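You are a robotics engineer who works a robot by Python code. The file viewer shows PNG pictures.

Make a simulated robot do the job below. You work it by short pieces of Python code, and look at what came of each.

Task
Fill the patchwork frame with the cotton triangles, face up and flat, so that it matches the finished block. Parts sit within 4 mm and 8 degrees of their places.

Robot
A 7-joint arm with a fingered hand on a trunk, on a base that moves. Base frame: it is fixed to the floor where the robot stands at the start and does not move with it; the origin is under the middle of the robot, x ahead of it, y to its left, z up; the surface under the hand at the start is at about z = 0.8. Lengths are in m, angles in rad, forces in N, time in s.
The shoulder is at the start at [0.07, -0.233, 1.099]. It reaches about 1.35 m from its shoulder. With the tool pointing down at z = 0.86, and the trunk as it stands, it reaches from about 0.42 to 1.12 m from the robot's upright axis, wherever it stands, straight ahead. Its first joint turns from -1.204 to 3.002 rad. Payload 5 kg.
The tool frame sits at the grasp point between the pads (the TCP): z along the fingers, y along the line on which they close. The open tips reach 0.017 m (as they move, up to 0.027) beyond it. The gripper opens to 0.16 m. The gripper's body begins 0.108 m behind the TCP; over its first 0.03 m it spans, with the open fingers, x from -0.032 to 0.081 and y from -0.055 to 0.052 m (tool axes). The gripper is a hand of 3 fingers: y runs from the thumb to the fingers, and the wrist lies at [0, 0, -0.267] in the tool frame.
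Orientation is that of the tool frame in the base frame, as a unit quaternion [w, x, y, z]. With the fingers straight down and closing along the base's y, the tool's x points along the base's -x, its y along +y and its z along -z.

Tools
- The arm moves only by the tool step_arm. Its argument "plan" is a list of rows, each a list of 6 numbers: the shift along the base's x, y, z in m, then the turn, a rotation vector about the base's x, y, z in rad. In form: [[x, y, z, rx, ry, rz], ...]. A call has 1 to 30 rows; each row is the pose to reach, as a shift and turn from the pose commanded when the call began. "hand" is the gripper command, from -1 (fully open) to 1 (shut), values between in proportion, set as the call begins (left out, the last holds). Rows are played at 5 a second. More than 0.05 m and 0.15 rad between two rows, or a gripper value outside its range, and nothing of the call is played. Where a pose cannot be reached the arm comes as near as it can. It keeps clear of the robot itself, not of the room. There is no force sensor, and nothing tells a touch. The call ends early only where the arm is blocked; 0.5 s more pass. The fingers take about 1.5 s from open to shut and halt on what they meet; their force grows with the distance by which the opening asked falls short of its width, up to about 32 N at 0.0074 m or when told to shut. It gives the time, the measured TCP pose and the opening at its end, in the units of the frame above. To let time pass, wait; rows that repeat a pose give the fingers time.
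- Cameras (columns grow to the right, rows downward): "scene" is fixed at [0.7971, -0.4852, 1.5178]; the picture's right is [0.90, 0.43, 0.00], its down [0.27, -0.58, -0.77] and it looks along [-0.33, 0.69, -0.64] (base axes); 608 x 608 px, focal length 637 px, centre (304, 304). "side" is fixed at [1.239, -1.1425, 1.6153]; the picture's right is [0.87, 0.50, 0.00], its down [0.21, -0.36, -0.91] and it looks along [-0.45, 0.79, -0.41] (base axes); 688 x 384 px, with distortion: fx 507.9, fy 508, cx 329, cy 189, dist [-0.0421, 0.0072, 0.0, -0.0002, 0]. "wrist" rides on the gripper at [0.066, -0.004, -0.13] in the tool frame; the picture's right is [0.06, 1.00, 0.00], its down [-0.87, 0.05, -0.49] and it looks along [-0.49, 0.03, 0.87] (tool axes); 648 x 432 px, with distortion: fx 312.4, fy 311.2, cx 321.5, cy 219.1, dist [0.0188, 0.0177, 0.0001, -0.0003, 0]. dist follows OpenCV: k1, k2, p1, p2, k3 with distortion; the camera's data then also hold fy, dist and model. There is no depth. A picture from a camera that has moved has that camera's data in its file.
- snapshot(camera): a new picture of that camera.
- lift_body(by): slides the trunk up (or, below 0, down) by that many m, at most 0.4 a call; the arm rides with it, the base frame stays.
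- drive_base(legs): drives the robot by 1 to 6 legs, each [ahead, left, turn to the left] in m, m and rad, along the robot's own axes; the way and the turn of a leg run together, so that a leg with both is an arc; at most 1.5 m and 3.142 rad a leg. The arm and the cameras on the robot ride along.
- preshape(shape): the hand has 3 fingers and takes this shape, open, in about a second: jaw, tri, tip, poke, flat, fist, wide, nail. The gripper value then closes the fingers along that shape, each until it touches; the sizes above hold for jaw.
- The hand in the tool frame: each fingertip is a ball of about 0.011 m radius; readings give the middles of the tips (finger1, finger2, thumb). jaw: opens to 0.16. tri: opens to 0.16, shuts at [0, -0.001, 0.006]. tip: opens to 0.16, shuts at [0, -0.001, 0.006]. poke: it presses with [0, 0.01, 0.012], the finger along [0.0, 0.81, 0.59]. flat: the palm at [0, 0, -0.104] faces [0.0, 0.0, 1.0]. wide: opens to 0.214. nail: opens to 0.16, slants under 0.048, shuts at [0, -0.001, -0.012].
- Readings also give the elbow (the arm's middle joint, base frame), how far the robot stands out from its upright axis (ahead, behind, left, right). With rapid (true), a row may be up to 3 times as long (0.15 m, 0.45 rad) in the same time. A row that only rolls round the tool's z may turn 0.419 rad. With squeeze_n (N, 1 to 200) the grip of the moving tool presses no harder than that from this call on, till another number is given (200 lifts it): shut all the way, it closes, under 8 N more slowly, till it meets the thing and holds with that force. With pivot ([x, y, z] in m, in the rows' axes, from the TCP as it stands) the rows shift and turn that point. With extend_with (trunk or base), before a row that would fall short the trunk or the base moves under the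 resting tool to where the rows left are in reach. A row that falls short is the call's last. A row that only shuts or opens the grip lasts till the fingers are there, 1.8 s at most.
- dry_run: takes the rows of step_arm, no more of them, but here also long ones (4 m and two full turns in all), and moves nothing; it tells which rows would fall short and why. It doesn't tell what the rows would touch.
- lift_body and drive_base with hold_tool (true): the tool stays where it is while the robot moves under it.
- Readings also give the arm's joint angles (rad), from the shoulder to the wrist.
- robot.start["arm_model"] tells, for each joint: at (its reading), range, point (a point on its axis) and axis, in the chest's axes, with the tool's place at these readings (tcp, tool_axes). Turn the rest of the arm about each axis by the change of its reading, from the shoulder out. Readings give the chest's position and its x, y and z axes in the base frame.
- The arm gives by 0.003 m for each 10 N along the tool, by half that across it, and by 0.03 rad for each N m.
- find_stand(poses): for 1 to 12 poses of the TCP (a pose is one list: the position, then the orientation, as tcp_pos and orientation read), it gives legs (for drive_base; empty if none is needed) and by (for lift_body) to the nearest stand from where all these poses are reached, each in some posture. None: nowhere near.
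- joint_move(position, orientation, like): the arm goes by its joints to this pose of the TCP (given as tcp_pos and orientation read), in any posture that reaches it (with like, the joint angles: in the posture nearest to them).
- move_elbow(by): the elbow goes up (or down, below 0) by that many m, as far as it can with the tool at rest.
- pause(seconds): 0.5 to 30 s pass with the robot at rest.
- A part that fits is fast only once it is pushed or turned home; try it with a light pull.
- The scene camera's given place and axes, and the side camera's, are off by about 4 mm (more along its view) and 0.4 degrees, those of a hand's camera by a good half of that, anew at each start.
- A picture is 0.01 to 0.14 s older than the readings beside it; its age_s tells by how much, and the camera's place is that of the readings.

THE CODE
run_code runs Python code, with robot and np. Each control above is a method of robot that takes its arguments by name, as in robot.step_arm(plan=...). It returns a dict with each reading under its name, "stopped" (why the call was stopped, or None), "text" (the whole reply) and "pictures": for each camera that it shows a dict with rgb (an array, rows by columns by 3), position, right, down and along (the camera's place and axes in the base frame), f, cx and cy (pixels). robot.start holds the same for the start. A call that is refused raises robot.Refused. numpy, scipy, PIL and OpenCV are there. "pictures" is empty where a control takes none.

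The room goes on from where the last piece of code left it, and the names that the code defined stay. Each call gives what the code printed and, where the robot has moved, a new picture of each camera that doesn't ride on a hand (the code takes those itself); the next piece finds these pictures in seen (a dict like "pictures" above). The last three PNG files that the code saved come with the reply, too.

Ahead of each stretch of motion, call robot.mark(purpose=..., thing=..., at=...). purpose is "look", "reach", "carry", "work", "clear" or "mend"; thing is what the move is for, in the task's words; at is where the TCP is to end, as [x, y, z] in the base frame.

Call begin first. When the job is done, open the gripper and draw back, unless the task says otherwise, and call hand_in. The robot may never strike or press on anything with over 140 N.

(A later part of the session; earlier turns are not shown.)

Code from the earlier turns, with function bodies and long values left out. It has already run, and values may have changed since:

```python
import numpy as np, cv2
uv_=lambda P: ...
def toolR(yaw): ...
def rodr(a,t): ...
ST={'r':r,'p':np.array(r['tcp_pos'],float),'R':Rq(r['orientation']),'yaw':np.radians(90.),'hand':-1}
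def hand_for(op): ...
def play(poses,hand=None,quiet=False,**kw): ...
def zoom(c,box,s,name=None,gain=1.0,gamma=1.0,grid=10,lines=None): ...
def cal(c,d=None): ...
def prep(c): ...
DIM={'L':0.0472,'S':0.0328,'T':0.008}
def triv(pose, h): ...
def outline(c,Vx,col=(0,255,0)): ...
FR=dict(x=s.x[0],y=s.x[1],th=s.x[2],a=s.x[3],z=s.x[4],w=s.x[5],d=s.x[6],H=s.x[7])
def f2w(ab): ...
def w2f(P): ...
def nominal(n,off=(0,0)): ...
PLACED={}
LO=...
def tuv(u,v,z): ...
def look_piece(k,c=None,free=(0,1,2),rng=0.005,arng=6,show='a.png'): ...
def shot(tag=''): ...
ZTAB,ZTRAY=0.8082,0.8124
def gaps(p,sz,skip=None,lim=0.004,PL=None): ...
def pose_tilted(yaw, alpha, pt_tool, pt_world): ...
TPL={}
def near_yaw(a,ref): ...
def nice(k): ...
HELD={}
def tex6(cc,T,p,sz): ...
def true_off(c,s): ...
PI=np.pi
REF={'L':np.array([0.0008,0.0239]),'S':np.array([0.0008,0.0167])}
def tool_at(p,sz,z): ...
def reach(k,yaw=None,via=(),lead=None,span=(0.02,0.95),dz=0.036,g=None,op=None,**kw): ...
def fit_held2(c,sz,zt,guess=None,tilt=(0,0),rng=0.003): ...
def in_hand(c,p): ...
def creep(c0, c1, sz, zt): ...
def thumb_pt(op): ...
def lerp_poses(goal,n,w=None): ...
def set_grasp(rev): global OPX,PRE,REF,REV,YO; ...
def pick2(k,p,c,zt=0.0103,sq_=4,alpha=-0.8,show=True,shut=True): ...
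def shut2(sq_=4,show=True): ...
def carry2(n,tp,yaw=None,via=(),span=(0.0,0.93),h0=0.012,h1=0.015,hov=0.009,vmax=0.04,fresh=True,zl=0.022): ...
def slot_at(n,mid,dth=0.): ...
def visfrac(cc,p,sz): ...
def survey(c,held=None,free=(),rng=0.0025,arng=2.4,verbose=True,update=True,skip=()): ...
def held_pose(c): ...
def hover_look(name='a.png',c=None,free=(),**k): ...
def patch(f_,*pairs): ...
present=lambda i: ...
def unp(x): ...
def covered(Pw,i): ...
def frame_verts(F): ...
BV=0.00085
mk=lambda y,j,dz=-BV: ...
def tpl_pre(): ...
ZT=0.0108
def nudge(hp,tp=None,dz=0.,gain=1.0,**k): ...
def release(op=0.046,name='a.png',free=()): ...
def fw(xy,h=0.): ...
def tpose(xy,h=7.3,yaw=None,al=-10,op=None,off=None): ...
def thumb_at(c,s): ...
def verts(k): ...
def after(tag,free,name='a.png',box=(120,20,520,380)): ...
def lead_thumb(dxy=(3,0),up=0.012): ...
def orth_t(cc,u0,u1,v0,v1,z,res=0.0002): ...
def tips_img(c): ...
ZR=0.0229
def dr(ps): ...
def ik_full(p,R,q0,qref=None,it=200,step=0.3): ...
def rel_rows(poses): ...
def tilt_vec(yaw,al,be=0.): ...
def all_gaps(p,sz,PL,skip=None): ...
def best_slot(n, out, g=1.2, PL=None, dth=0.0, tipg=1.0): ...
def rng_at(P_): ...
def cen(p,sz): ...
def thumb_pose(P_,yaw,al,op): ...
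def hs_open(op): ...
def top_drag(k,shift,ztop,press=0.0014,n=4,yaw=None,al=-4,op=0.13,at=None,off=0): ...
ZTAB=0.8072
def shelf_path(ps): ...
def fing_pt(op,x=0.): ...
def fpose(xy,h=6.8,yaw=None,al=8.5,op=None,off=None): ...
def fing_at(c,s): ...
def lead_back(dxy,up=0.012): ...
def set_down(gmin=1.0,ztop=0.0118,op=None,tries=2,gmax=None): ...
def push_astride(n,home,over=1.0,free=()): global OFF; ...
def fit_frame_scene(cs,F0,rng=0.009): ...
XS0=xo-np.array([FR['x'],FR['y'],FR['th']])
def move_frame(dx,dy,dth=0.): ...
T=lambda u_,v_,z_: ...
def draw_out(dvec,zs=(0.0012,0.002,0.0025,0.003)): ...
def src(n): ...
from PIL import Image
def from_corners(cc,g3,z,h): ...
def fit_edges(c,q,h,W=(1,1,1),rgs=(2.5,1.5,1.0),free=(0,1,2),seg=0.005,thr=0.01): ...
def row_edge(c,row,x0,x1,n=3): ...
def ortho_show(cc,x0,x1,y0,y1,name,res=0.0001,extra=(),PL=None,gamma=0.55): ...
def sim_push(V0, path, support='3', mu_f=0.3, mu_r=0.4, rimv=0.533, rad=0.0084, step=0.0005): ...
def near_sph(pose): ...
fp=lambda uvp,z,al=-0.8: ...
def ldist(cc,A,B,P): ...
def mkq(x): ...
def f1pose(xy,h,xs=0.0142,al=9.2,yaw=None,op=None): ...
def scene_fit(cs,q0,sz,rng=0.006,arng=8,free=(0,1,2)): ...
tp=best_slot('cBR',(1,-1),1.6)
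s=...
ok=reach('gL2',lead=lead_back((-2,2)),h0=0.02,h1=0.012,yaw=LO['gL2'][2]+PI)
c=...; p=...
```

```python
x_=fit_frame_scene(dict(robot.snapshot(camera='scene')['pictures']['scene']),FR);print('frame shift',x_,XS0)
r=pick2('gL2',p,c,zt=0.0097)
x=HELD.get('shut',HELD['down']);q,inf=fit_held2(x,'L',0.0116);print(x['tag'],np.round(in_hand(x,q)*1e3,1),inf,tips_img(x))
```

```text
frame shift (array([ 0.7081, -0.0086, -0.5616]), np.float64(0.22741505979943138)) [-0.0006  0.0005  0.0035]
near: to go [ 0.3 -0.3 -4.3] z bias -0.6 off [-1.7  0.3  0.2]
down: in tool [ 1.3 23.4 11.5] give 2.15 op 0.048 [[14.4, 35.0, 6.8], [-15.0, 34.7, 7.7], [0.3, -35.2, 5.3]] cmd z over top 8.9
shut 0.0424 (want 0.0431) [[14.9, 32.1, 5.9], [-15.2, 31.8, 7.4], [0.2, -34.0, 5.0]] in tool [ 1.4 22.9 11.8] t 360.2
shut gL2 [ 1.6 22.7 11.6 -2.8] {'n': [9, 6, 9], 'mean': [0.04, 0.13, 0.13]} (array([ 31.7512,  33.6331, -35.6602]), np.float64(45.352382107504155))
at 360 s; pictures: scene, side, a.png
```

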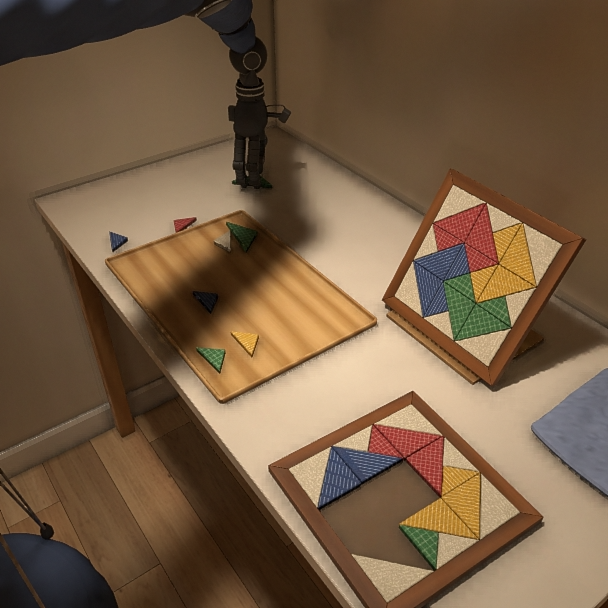

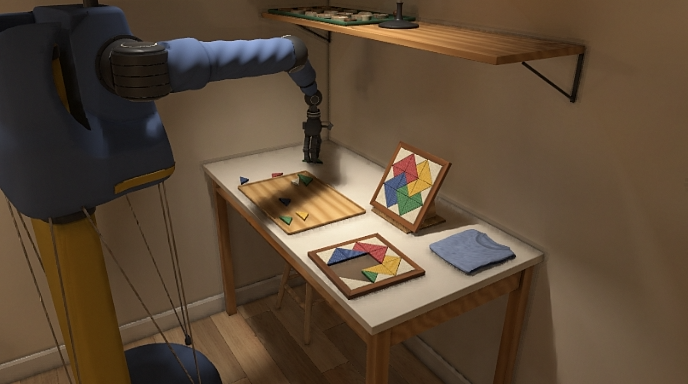

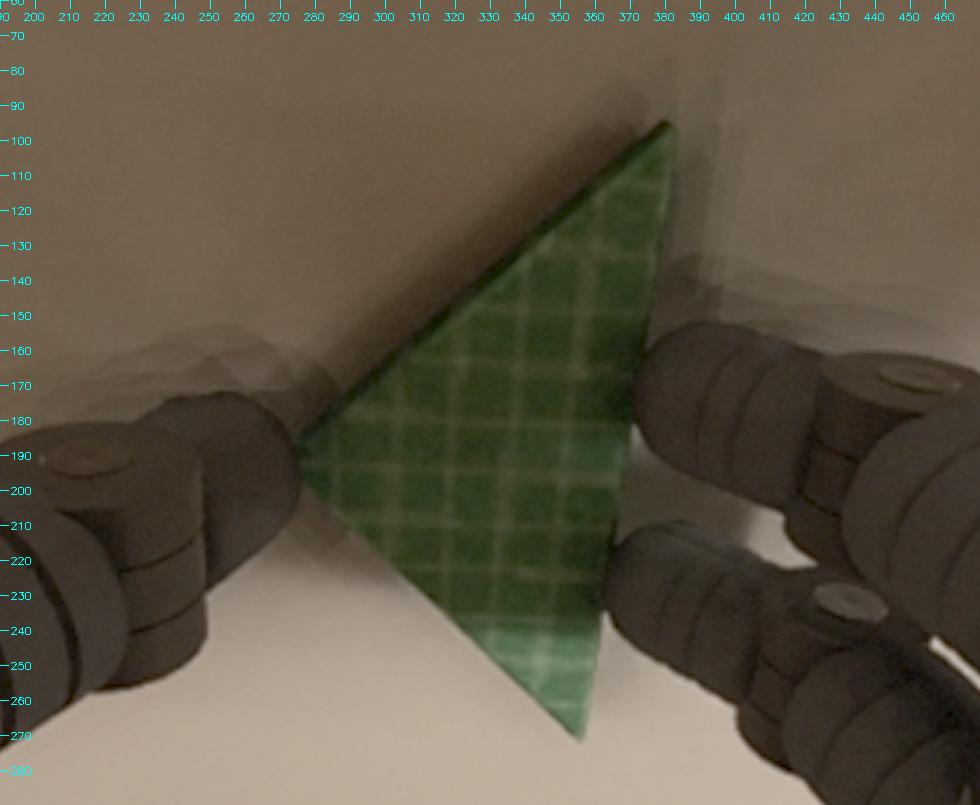

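```python
HELD['zt']=ZT
tp=slot_at('gBR',(70.35,-68.9));print(gaps(tp,'L'))
ok=carry2('gBR',tp,yaw=np.radians(282.4),hov=0.007,h0=0.02,h1=0.02,zl=0.024)
if ok: c,s,hp=hover_look()
```

```text
{'rimR': 1.68, 'rimB': 3.13, 'cR': 3.68, 'yR': 2.7, 'gR': 1.86, 'cBR': 1.28}
lift opening 0.0411 creep (array([ 0.15,  0.38, -0.08]), -0.01)
yaw 284 -> 282
rows 27 block/wall clear [0.081, 0.141] z [0.844 0.847 0.849 0.857 0.848 0.844] zmax 0.857 shelf 0.026
t 368.1 tcp [0.7208, -0.0721, 0.8452] err mm [-0.2 -0.7  1.4] mrad [-5.  5. -2.] open 0.0405 q [ 1.71  1.64 -2.08  2.05 -1.26 -0.18 -1.71] elb [ 0.87 -0.06  1.35] 
view [ 0.1  2.3 -0.3] [-0.6 -1.2  1.8] rms 0.68 seen 9 | bBL moved(-0.7,-0.4,1.4°) v0.33 n0.77
held ncc 0.75 in tool [ 2.2 23. ] edge-tex [ 0.1 -0.1] gaps {'rimR': 2.75, 'rimB': 3.94, 'cR': 3.63, 'yR': 2.01, 'gR': 1.27, 'cBR': 2.26} | off target (frame x,y) [-1.32  0.55] -0.43° top over rim 20.4 cmd z 0.8438
at 368 s; pictures: scene, side, a.png
```

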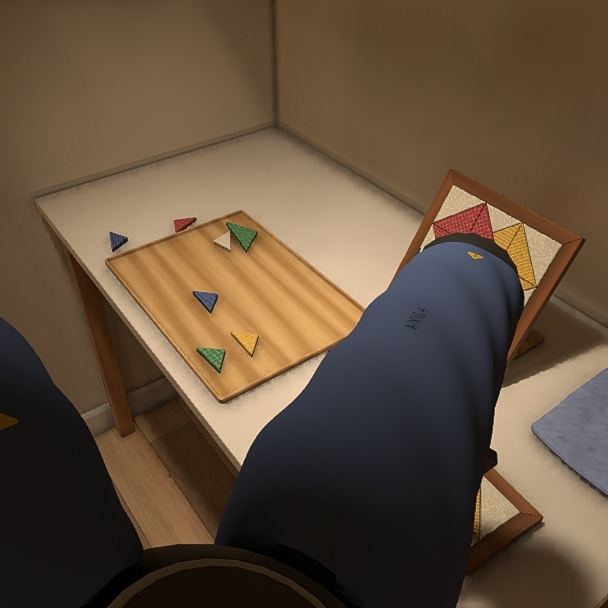

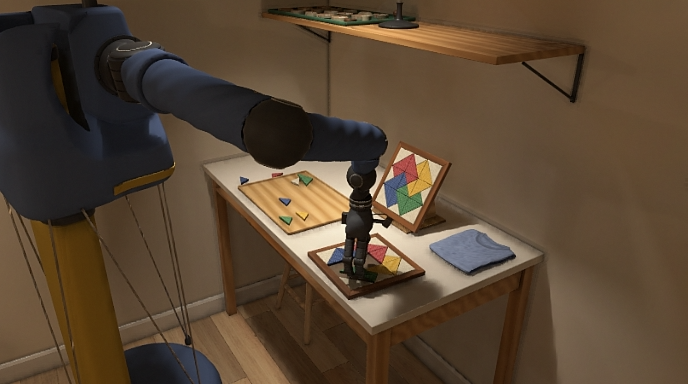

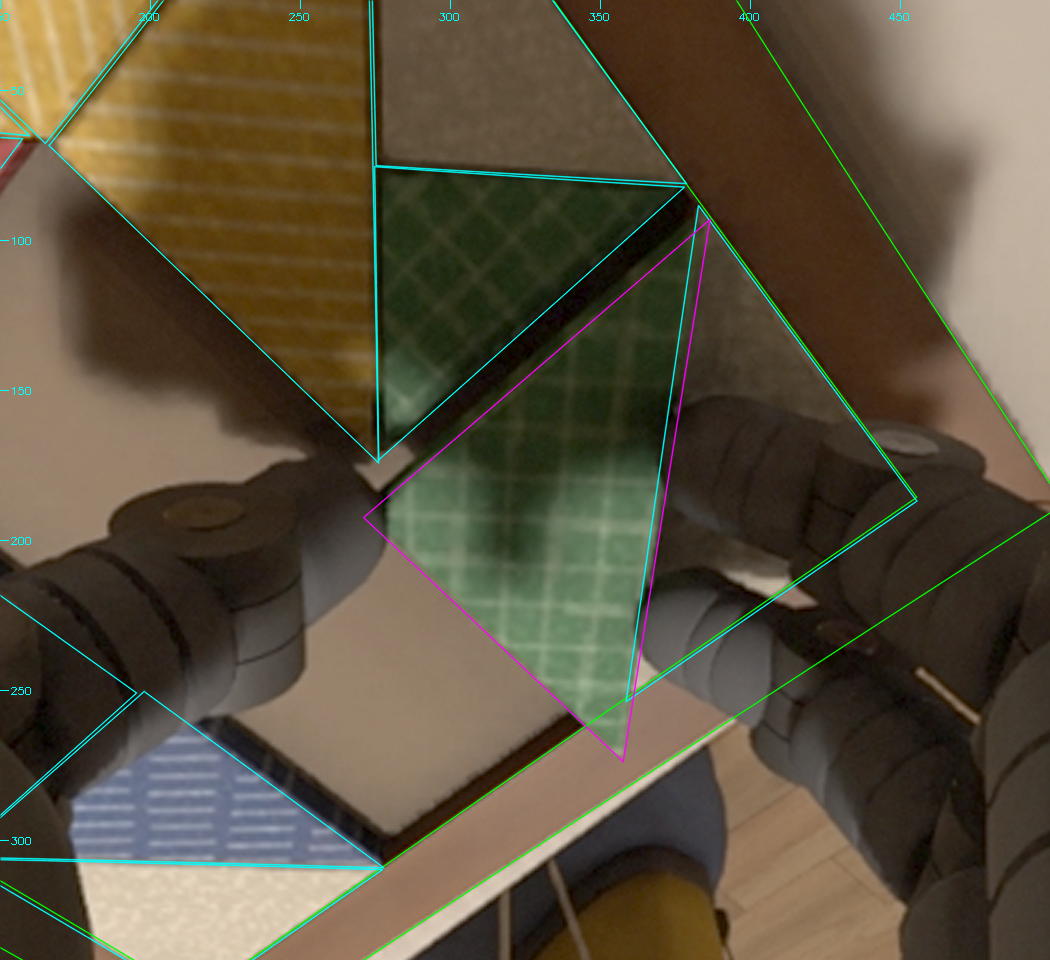

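```python
HELD['tp']=slot_at('gBR',(70.15,-68.8))
c,s=set_down(gmin=0.9,ztop=0.0120,op=0.052)
```

```text
opening 0.0405 t 369.1
view [-0.3  1.5 -0.8] [-0.1 -0.9  0.8] rms 0.67 seen 9 | bBL moved(-0.6,-0.4,1.1°) v0.35 n0.78
held ncc 0.75 in tool [ 2.2 23. ] edge-tex [ 0.1 -0. ] gaps {'rimR': 1.68, 'rimB': 3.28, 'cR': 3.19, 'yR': 2.68, 'gR': 1.69, 'cBR': 1.41} | off target (frame x,y) [0.22 0.07] 0.03° top over rim 11.5 cmd z 0.8354
view [-0.3  1.4 -0.8] [ 0.1 -0.9  0.6] rms 0.57 seen 10 | bBL moved(-0.4,-0.3,0.7°) v0.46 n0.81; *gBR moved(-0.2,-0.7,-0.4°) v1.00 n0.75
   gBR off nominal [0.4 0.2] -0.4° {'rimR': 1.76, 'rimB': 2.75, 'yR': 3.18, 'gR': 2.41, 'cBR': 0.73}
opening 0.0508 t 370.1 landed - aimed (tool x,y) [-0.67  0.31] -0.45° ncc 0.75 | 6dof ncc 0.75 corner heights [ 0.5 -0.  -0.1]
  same camera: [-0.64  0.39] [[36.1, -35.0], [35.6, -103.5], [104.5, -35.5]] off [-1.5  0.5  0.6]
at 370 s; pictures: scene, side, a.png
```

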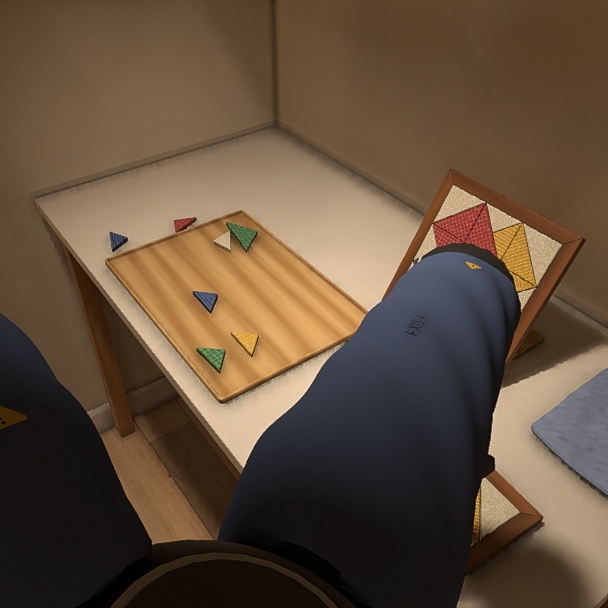

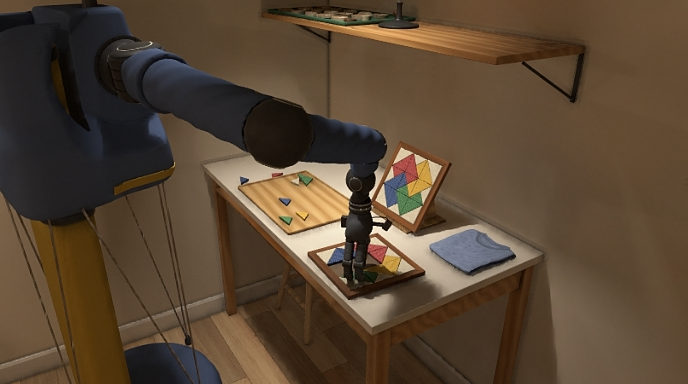

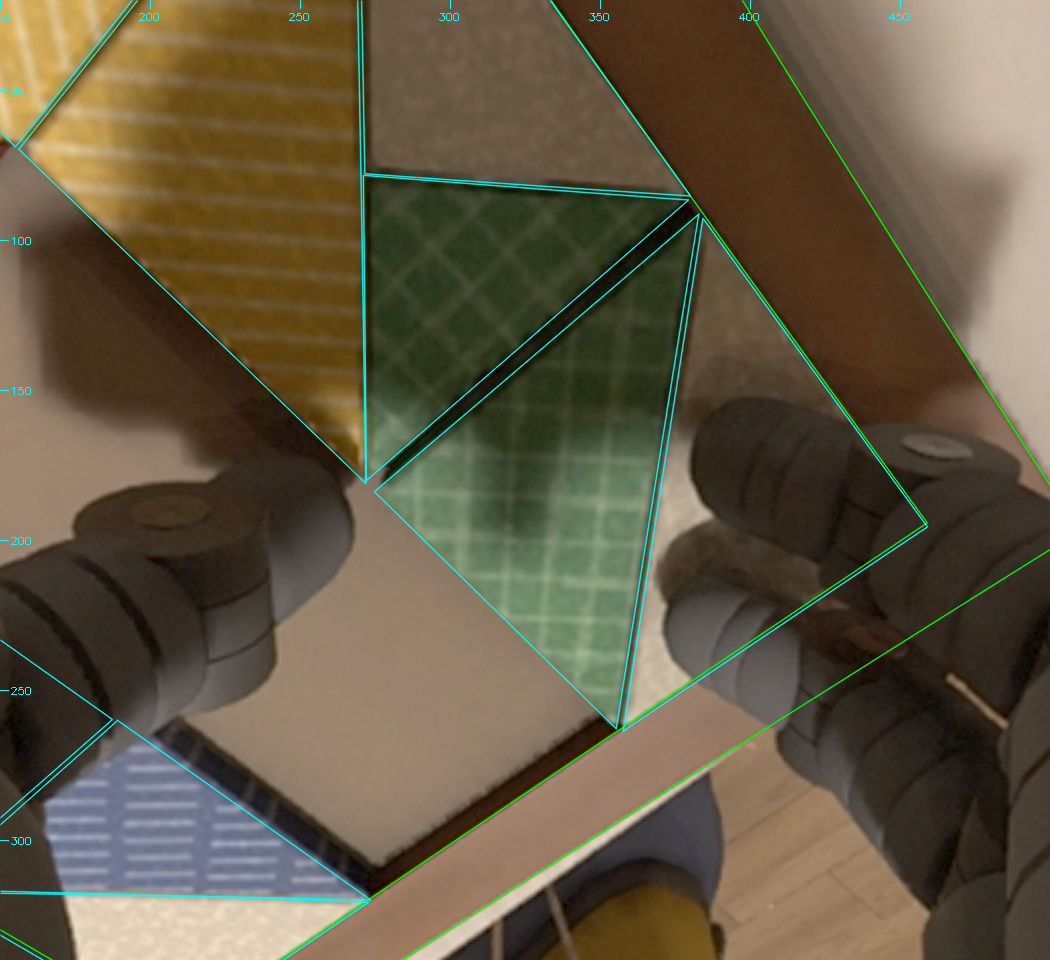

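```python
set_grasp(False)
yw=np.radians(194);op=0.034
g=pose_tilted(yw,0.,thumb_pt(op),tuv(0.029,0.454,ZTRAY+0.034))[0];print(uv_(g),thumb_pt(op))
ok=reach('cS4',yaw=yw,g=g,op=op,lead=lead_back((0,0)),h0=0.018,h1=0.010)
if ok:
    p,c=look_piece('cS4',show=None,rng=0.006)
    zoom(c,(130,40,520,400),2.7,'a.png',gamma=0.6,grid=50,lines=[outline(c,triv(p,DIM['S'])[0])])
    Image.fromarray(orth_t(cal(c),-0.09,0.09,0.40,0.55,ZTRAY,0.00018)).save('b.png')
    print(np.round([uv_(x)[:2] for x in triv(p,DIM['S'])[0]],4))
```

```text
[0.0071 0.4354 0.8514] [ 0.0008 -0.0287  0.005 ]
yaw 283 -> 194
rows 21 block/wall clear [0.153, 0.324] z [0.838 0.847 0.852 0.86  0.854 0.851] zmax 0.860 shelf 0.059
t 375.3 tcp [0.2111, 0.3814, 0.8533] err mm [0.4 0.3 1.9] mrad [ 2. -1. -1.] open 0.0347 q [ 1.55  0.39 -1.88  1.78 -1.27 -0.09  0.82] elb [0.41 0.4  1.35] 
shelf 0.054
cS4 [0.2146 0.4034 -152.0 deg z 0.8124 tilt 0.0 0.0] -> [0.2188 0.4070 -148.9 deg z 0.8124 tilt 0.0 0.0] [5, 8, 5] 0.39 [0.12, 0.23, 0.13]
[[-0.0153  0.4329]
 [ 0.0313  0.4446]
 [-0.0271  0.4795]]
at 375 s; pictures: scene, side, a.png, b.png
```

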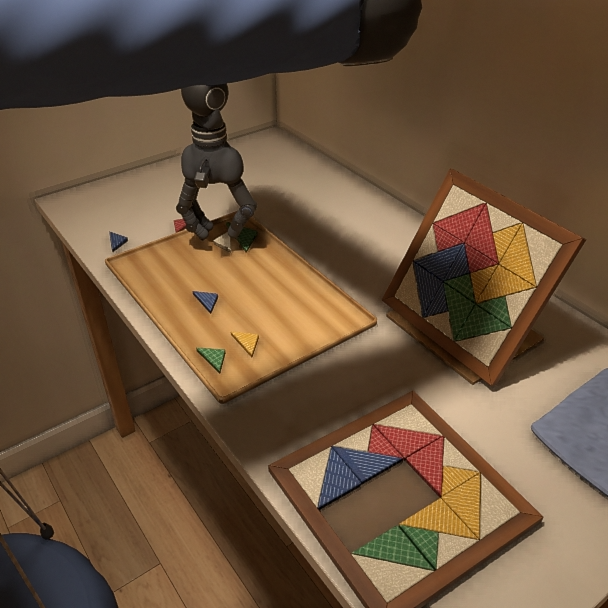

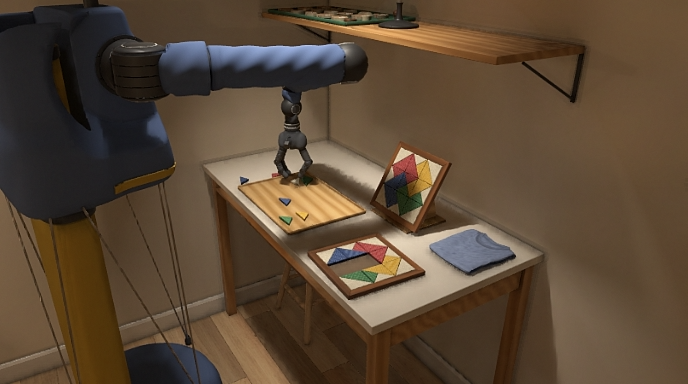

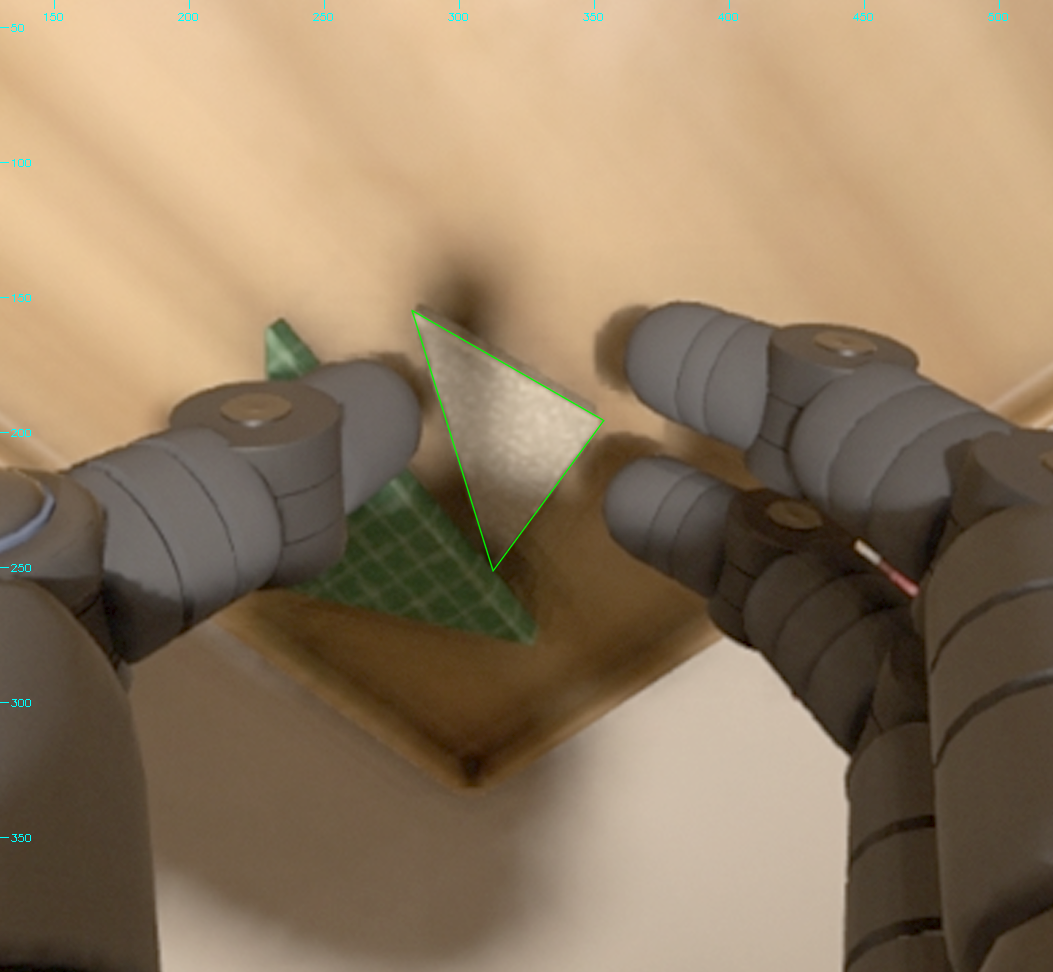

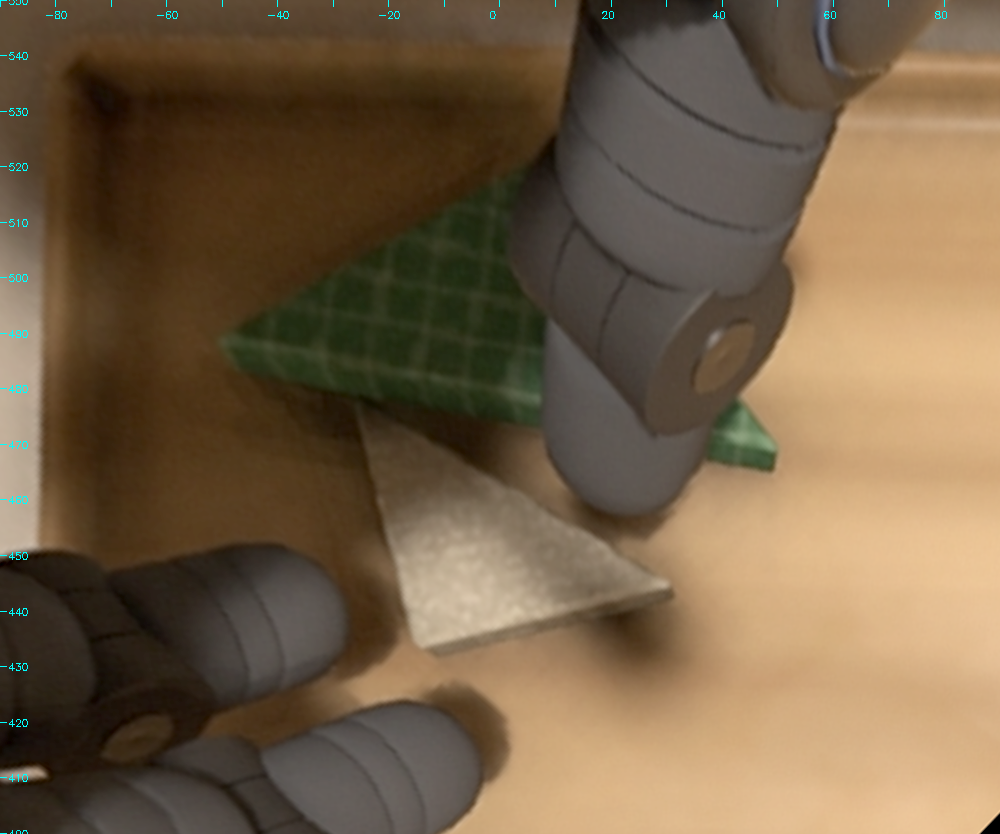

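```python
LO['cS4']=p.copy();V0=np.array([uv_(x)[:2] for x in triv(p,DIM['S'])[0]]);e=(V0[2]-V0[1])/0.068;no=np.array([e[1],-e[0]]);print(no)
P0=V0[1]+e*0.011+no*0.0112
for mv in ([(-0.006,-0.010),(-0.014,-0.019)],[(-0.006,-0.010),(-0.012,-0.016)]):
  for sup in ('3','u'):
    for mf in (0.2,0.8):
        Vn=sim_push(V0,np.array([P0]+[P0+q for q in mv]),sup,mf,0.5,rimv=0.0,rad=0.0089,step=0.001);m=(Vn[1]+Vn[2])/2;d=Vn[0]-m;T_=m-d/0.034*0.0125
        print(sup,mf,np.round(Vn*1e3).tolist(),'dir %.0f'%(np.degrees(np.arctan2(d[1],d[0]))%360),'thumb at grasp',np.round(T_*1e3))
cc=cal(prep(c))
q0=np.r_[tuv(0.003,0.477,0)[:2],np.radians(80-28),0.8175,0,0]
for a,b in ((-0.07,-0.10),(-0.07,0.10)):
    q0[4:]=a,b;print(np.round([uv_(x) for x in triv(q0,DIM['L'])[0]],4).tolist())
```

```text
[0.5129 0.8584]
3 0.2 [[-33.0, 431.0], [15.0, 424.0], [-26.0, 478.0]] dir 218 thumb at grasp [  4. 459.]
3 0.8 [[-32.0, 430.0], [15.0, 424.0], [-26.0, 478.0]] dir 218 thumb at grasp [  4. 459.]
u 0.2 [[-32.0, 439.0], [13.0, 420.0], [-14.0, 483.0]] dir 203 thumb at grasp [ 11. 457.]
u 0.8 [[-33.0, 439.0], [13.0, 422.0], [-16.0, 484.0]] dir 205 thumb at grasp [  9. 458.]
3 0.2 [[-30.0, 431.0], [18.0, 428.0], [-27.0, 479.0]] dir 221 thumb at grasp [  5. 461.]
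3 0.8 [[-30.0, 431.0], [18.0, 427.0], [-27.0, 479.0]] dir 221 thumb at grasp [  5. 461.]
u 0.2 [[-30.0, 437.0], [17.0, 424.0], [-16.0, 483.0]] dir 209 thumb at grasp [ 11. 460.]
u 0.8 [[-31.0, 437.0], [16.0, 426.0], [-20.0, 484.0]] dir 212 thumb at grasp [  9. 462.]
[[0.0114, 0.5245, 0.8141], [-0.0445, 0.485, 0.8127], [0.0505, 0.469, 0.8223]]
[[0.0114, 0.5245, 0.8141], [-0.0444, 0.4857, 0.8223], [0.0504, 0.4683, 0.8127]]
at 375 s; pictures: none, as the robot has not moved
```

```python
off=0.7*(c['tcp']-c['cmd']);off[2]=0.3*off[2];print(off);op=c['opening']
tq=lambda uvp,h,al=-10:pose_tilted(ST['yaw'],np.radians(al),thumb_pt(op),tuv(uvp[0],uvp[1],ZTRAY+BV+h*1e-3)-off)
ps=[tq(P0,22,-5),tq(P0,12),tq(P0-no*0.0003,7.4),tq(P0+[-0.003,-0.005],7.3),tq(P0+[-0.008,-0.012],7.3),tq(P0+[-0.014,-0.019],7.3)]
robot.mark(purpose='work',thing=nice('cS4')+': turn it away from the green one to make room for the thumb',at=[float(x) for x in ps[-1][0]])
r=play(ps)
c=shot('turned cS4');LO['cS4']=np.r_[tuv(-0.004,0.451,0)[:2],np.radians(214-28),ZTRAY,0,0]
p,c=look_piece('cS4',c=c,show=None,rng=0.008,arng=12)
zoom(c,(130,40,520,400),2.7,'a.png',gamma=0.6,grid=50,lines=[outline(c,triv(p,DIM['S'])[0])])
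Image.fromarray(orth_t(cal(c),-0.09,0.09,0.40,0.55,ZTRAY,0.00018)).save('b.png')
print(np.round([uv_(x)[:2] for x in triv(p,DIM['S'])[0]],4))
```

```text
[0.0004 0.0012 0.0005]
t 376.9 tcp [0.1913, 0.3741, 0.8329] err mm [-0.2 -1.6  2.9] mrad [ 2. -0.  0.] open 0.0347 q [ 1.48  0.45 -1.83  1.75 -1.17 -0.01  0.72] elb [0.44 0.39 1.31] 
cS4 [0.2082 0.4001 186.0 deg z 0.8124 tilt 0.0 0.0] -> [0.2049 0.4001 193.9 deg z 0.8124 tilt 0.0 0.0] [5, 3, 5] 0.4 [-0.18, -0.51, -0.25]
[[-0.0323  0.4268]
 [ 0.0157  0.4242]
 [-0.0297  0.4748]]
at 377 s; pictures: scene, side, a.png, b.png
```

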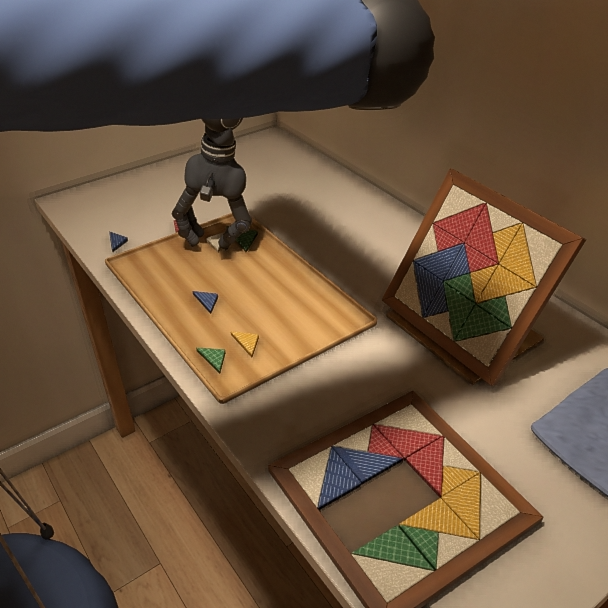

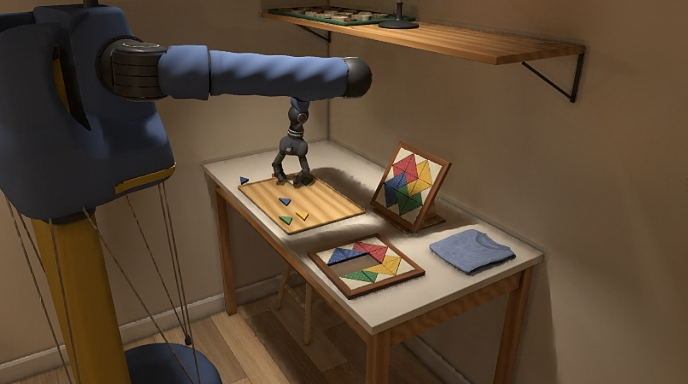

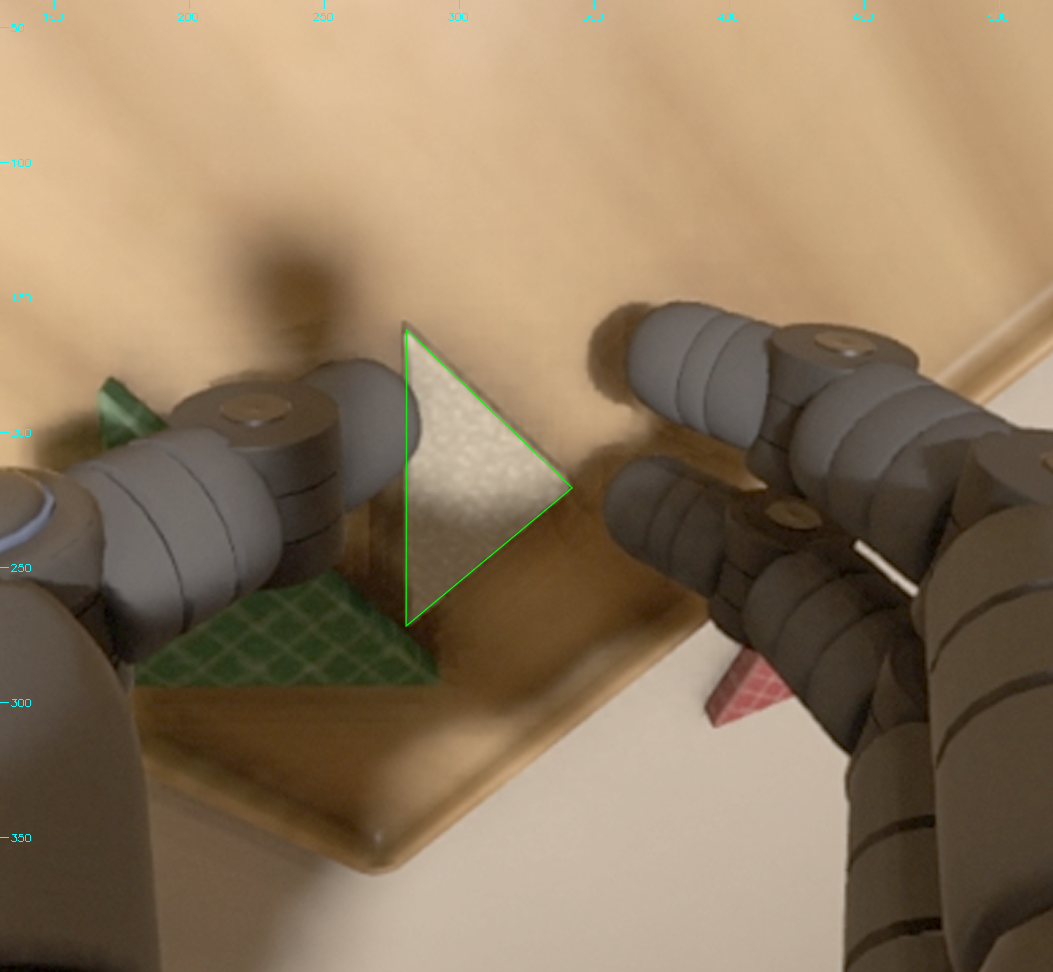

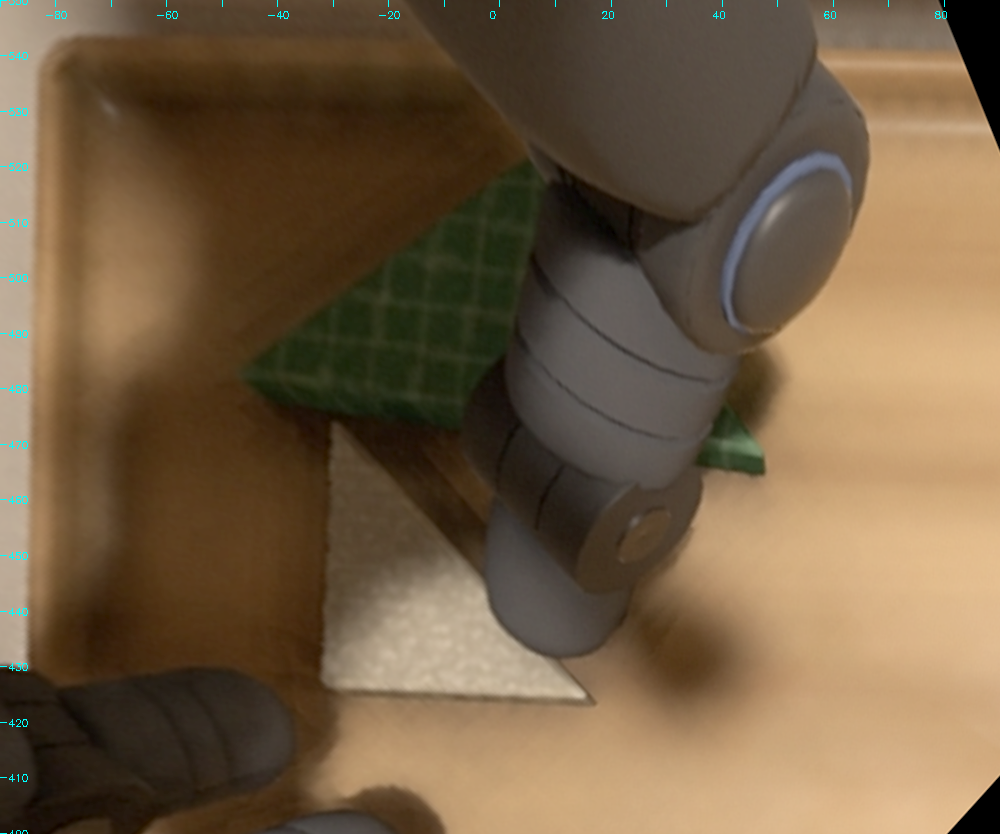

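```python
LO['cS4']=p.copy();g=tool_at(p,'S',ZTRAY+0.0150)-0.7*(c['tcp']-c['cmd'])*[1,1,0];yw=near_yaw(p[2],ST['yaw']);Rn=toolR(yw)@rodr([1.,0,0],np.radians(-0.8))
robot.mark(purpose='reach',thing=nice('cS4'),at=[float(g[0]),float(g[1]),ZTRAY+0.0115])
ps=lerp_poses((g,Rn,yw),3,[0.3,0.75,1.0]);ps[0]=(ps[0][0]-Rn[:,1]*0.002+[0,0,0.002],)+ps[0][1:];ps[1]=(ps[1][0]+[0,0,0.0015],)+ps[1][1:]
play(ps[:1],quiet=True) if False else None
r=play(ps,hand=hand_for(0.028))
p,c=look_piece('cS4');print(np.round(in_hand(c,p)*1e3,1),c['tcp'][2],c['tcp_r'][2],c['cmd'][2])
```

```text
t 378.5 tcp [0.1936, 0.3965, 0.8278] err mm [ 0.1 -0.4  0.4] mrad [ 3.  2. -4.] open 0.0291 q [ 1.51  0.36 -1.88  1.71 -1.24 -0.1   0.79] elb [0.39 0.4  1.33] 
cS4 [0.2049 0.4001 193.9 deg z 0.8124 tilt 0.0 0.0] -> [0.2039 0.3987 193.9 deg z 0.8124 tilt 0.0 0.0] [3, 7, 4] 0.46 [0.05, -0.05, 0.1]
[  2.6 -12.6  14.8   3.3] 0.8273741309372273 0.8278 0.8274
at 379 s; pictures: scene, side, a.png
```

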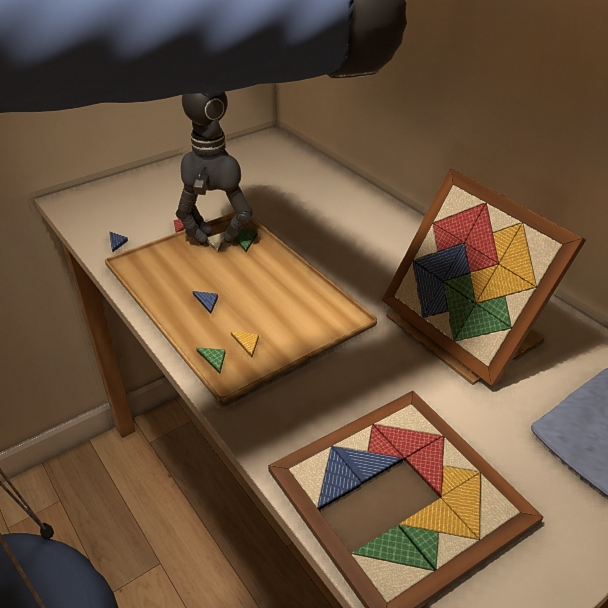

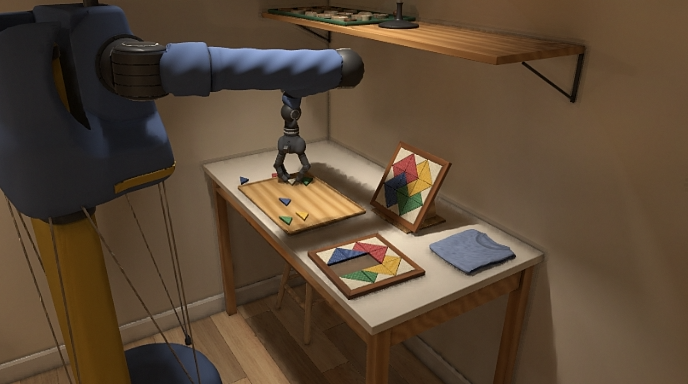

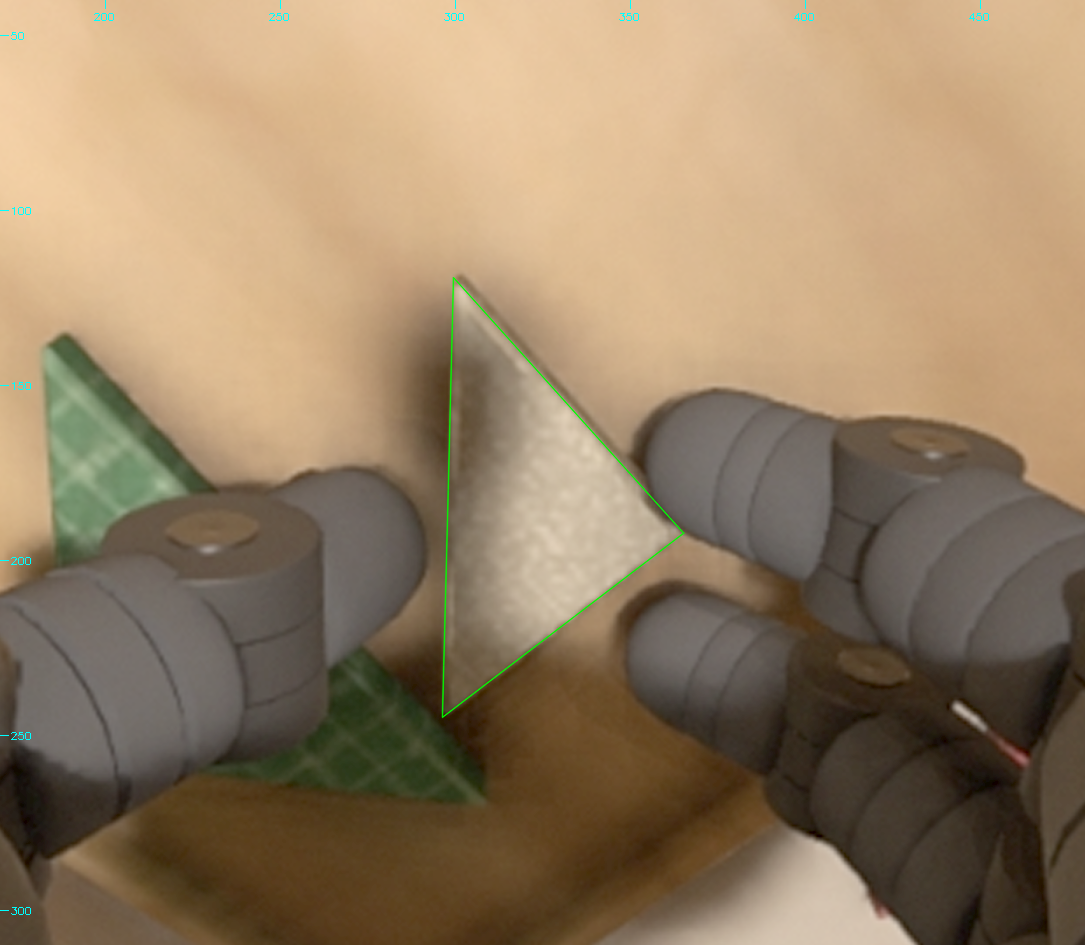

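```python
def pick3(k,p,c,near=True,zt=0.0097,tol=None,**kw):
    # pick2 with the centring checked by the outline
    pick2(k,p,c,near=near,zt=zt,shut=False,show=False,**kw);sz=k[1];cd=HELD['down'];q,inf=fit_held2(cd,sz,0.0116);t=in_hand(cd,q);print('by edges',np.round(t*1e3,1),inf)
    if abs(t[0]-REF[sz][0])<(tol or (0.0012 if REV else 0.002)) and abs(t[1]-REF[sz][1])<0.003:
        r=shut2();print(tips_img(HELD['shut']));return r
    zoom(cd,(190,60,470,290),3.5,'a.png',gamma=0.55);print('NOT SHUT')
r=pick3('cS4',p,c,near=False,zt=0.0096)
```

```text
near: to go [ 1.3 -1.5 -5.5] z bias -0.2 off [-2.2  1.3 -0. ]
down: in tool [  1.  -11.4  10.4] give 1.17 op 0.0237 [[14.9, 18.6, 5.9], [-15.0, 20.6, 4.7], [-0.1, -20.5, 3.0]] cmd z over top 9.5
by edges [  0.6 -11.1  11.6  10.5] {'n': [3, 3, 4], 'mean': [-0.04, -0.08, -0.1]}
shut 0.0236 (want 0.0180) [[15.2, 19.9, 5.4], [-15.0, 20.6, 4.7], [-0.1, -20.5, 3.0]] in tool [  0.9 -11.5  10.9] t 380.1
(array([ 20.7818,  20.0377, -20.6569]), np.float64(18.066713897753914))
at 380 s; pictures: scene, side, a.png
```

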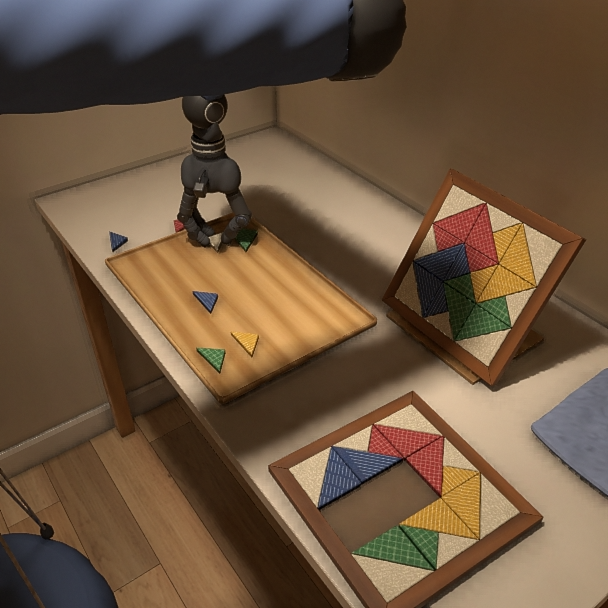

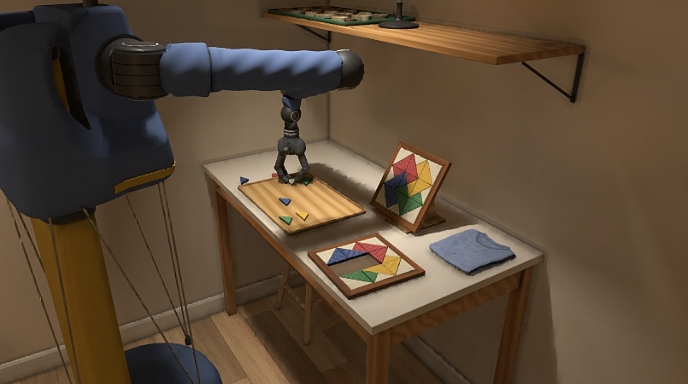

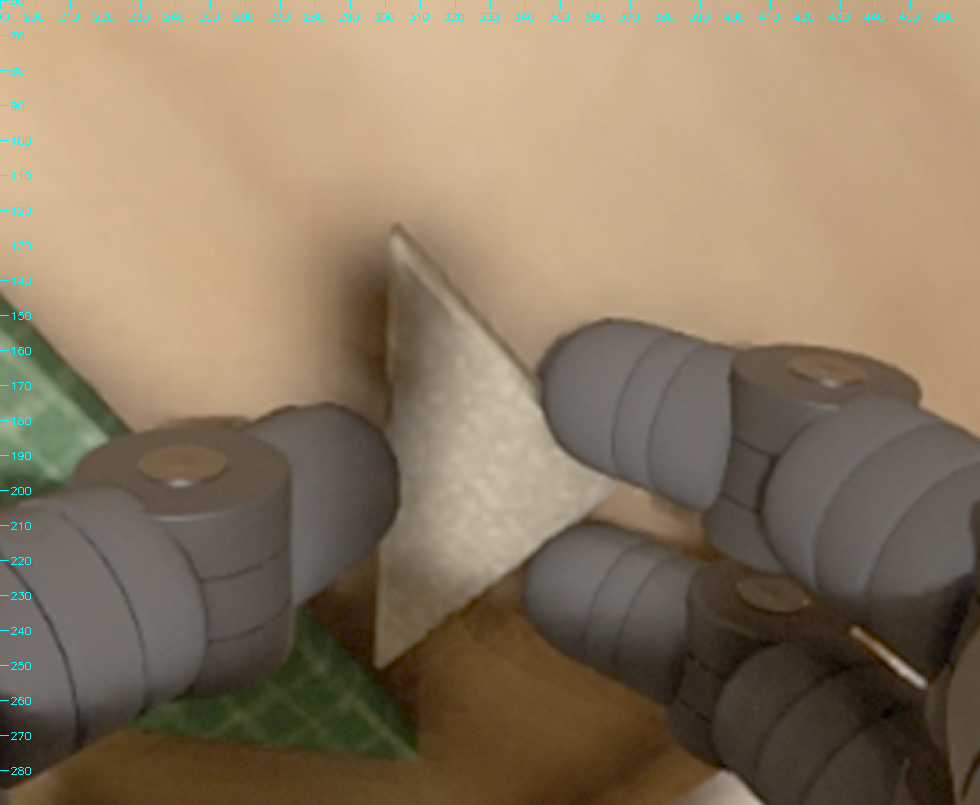

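```python
robot.mark(purpose='carry',thing=nice('cS4'),at=[float(x) for x in tool_at(nominal('cB'),'S',FR['z']+ZR)])
r=play([(ST['p']+[0,0,0.0008],ST['R'],ST['yaw']),(ST['p']+[0,0,0.0013],ST['R'],ST['yaw'])],quiet=True);cs_=shot('shut cS4 b');print(r['opening'],np.round(np.array(r['fingertips'])*1e3,1).tolist(),tips_img(cs_),creep(HELD['shut'],cs_,'S',ZT))
zoom(cs_,(190,60,470,290),3.5,'a.png',gamma=0.55)
```

```text
0.022 [[15.2, 19.9, 5.4], [-15.4, 20.0, 6.4], [0.3, -19.6, 3.1]] (array([ 21.1369,  19.7476, -20.6903]), np.float64(18.132508985878275)) (array([ 0.33,  0.19, -0.12]), -0.02)
at 381 s; pictures: scene, side, a.png
```

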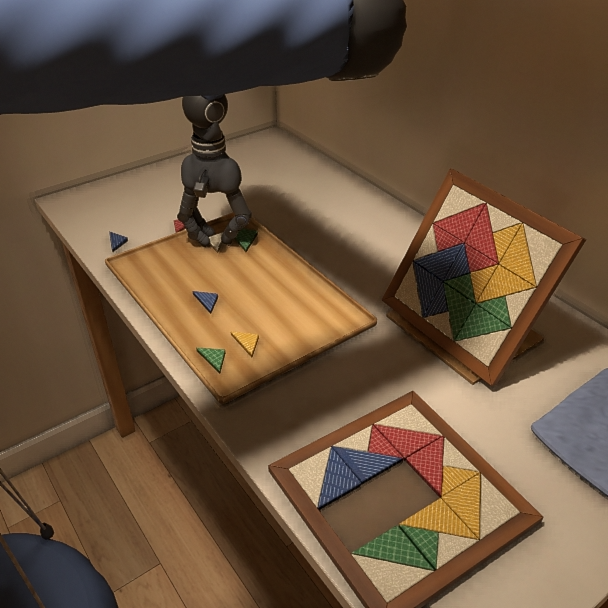

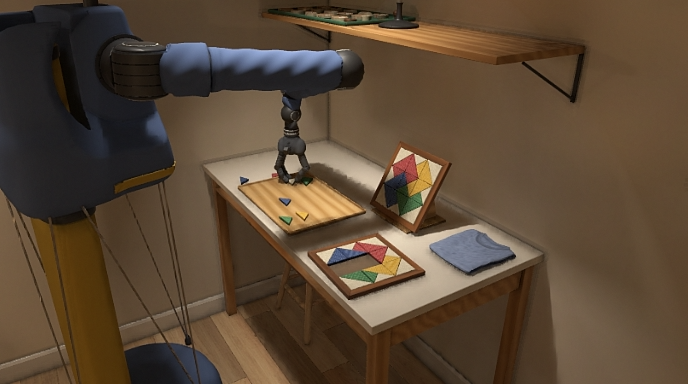

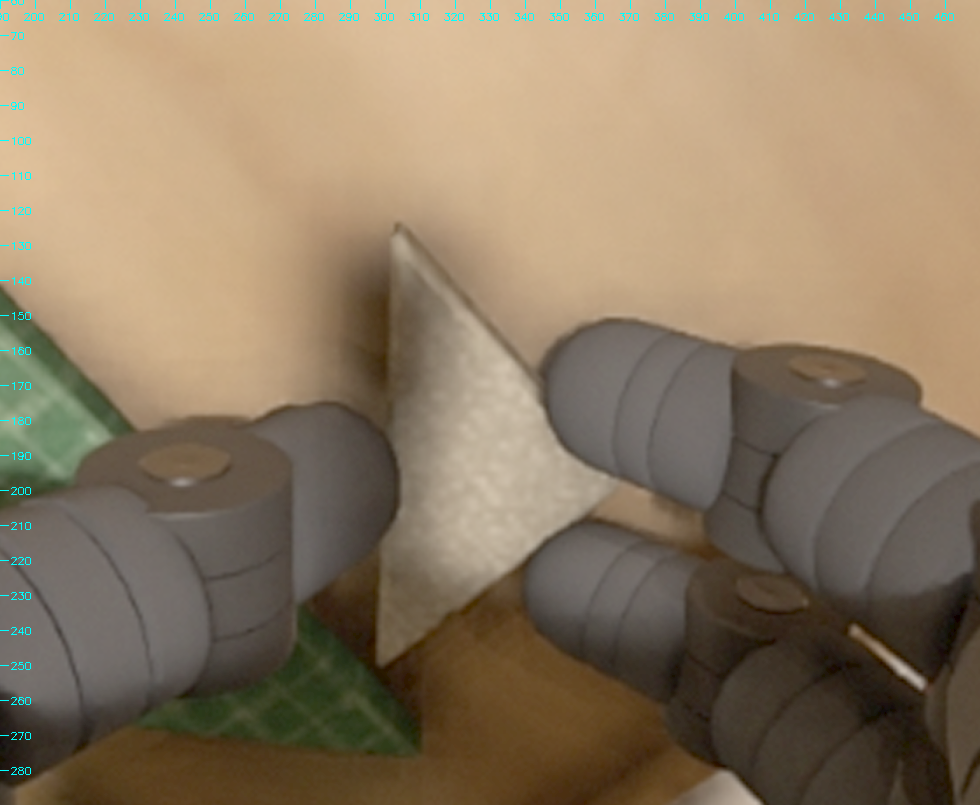

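```python
HELD.update(shut=cs_,op=0.018,zt=ZT)
p0=ST['p'].copy();r=play([(p0+[0,0,z],ST['R'],ST['yaw']) for z in (0.0007,0.0015,0.003,0.008,0.016,0.022)],quiet=True);HELD['lift']=shot('lift')
cr=creep(cs_,HELD['lift'],'S',ZT);ti=tips_img(HELD['lift']);print(r['opening'],np.round(np.array(r['fingertips'])*1e3,1).tolist(),ti,cr)
zoom(HELD['lift'],(190,60,470,290),3.5,'b.png',gamma=0.55)
if r['opening']>0.016 and ti[1]>16.2:
    LO.pop('cS4',None);tp=slot_at('cB',(0.3,-103.55));print(gaps(tp,'S'))
    ok=carry2('cB',tp,yaw=np.radians(57.4),hov=0.007,h0=0.018,h1=0.02,fresh=False)
    if ok: c,s,hp=hover_look()
```

```text
0.0214 [[14.3, 20.4, 6.1], [-15.4, 20.0, 6.4], [0.3, -20.0, 4.5]] (array([ 20.4624,  19.7385, -20.8622]), np.float64(17.962679593312387)) (array([ 0.36, -0.3 , -0.48]), -0.26)
{'rimB': 1.57, 'bBL': 2.95, 'gBR': 2.57}
yaw 194 -> 57
rows 21 block/wall clear [0.172, 0.313] z [0.849 0.852 0.854 0.859 0.849 0.844] zmax 0.859 shelf 0.058
t 386.9 tcp [0.6537, -0.0779, 0.8446] err mm [-2.3 -1.3  0.8] mrad [-5. -5.  1.] open 0.0192 q [ 1.52  1.65 -1.93  2.21 -1.23 -0.25  2.34] elb [ 0.88 -0.06  1.35] 
view [ 0.6  1.4 -0.5] [ 1.1 -2.4  1.3] rms 0.49 seen 9 | 
held ncc 0.44 in tool [  1.2 -11.5] edge-tex [0.  0.1] gaps {'rimB': 0.57, 'cBL': 3.99, 'bBL': 2.39, 'gBR': 3.48} | off target (frame x,y) [-0.59 -0.72] -0.50° top over rim 19.1 cmd z 0.8438
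at 387 s; pictures: scene, side, b.png, a.png
```

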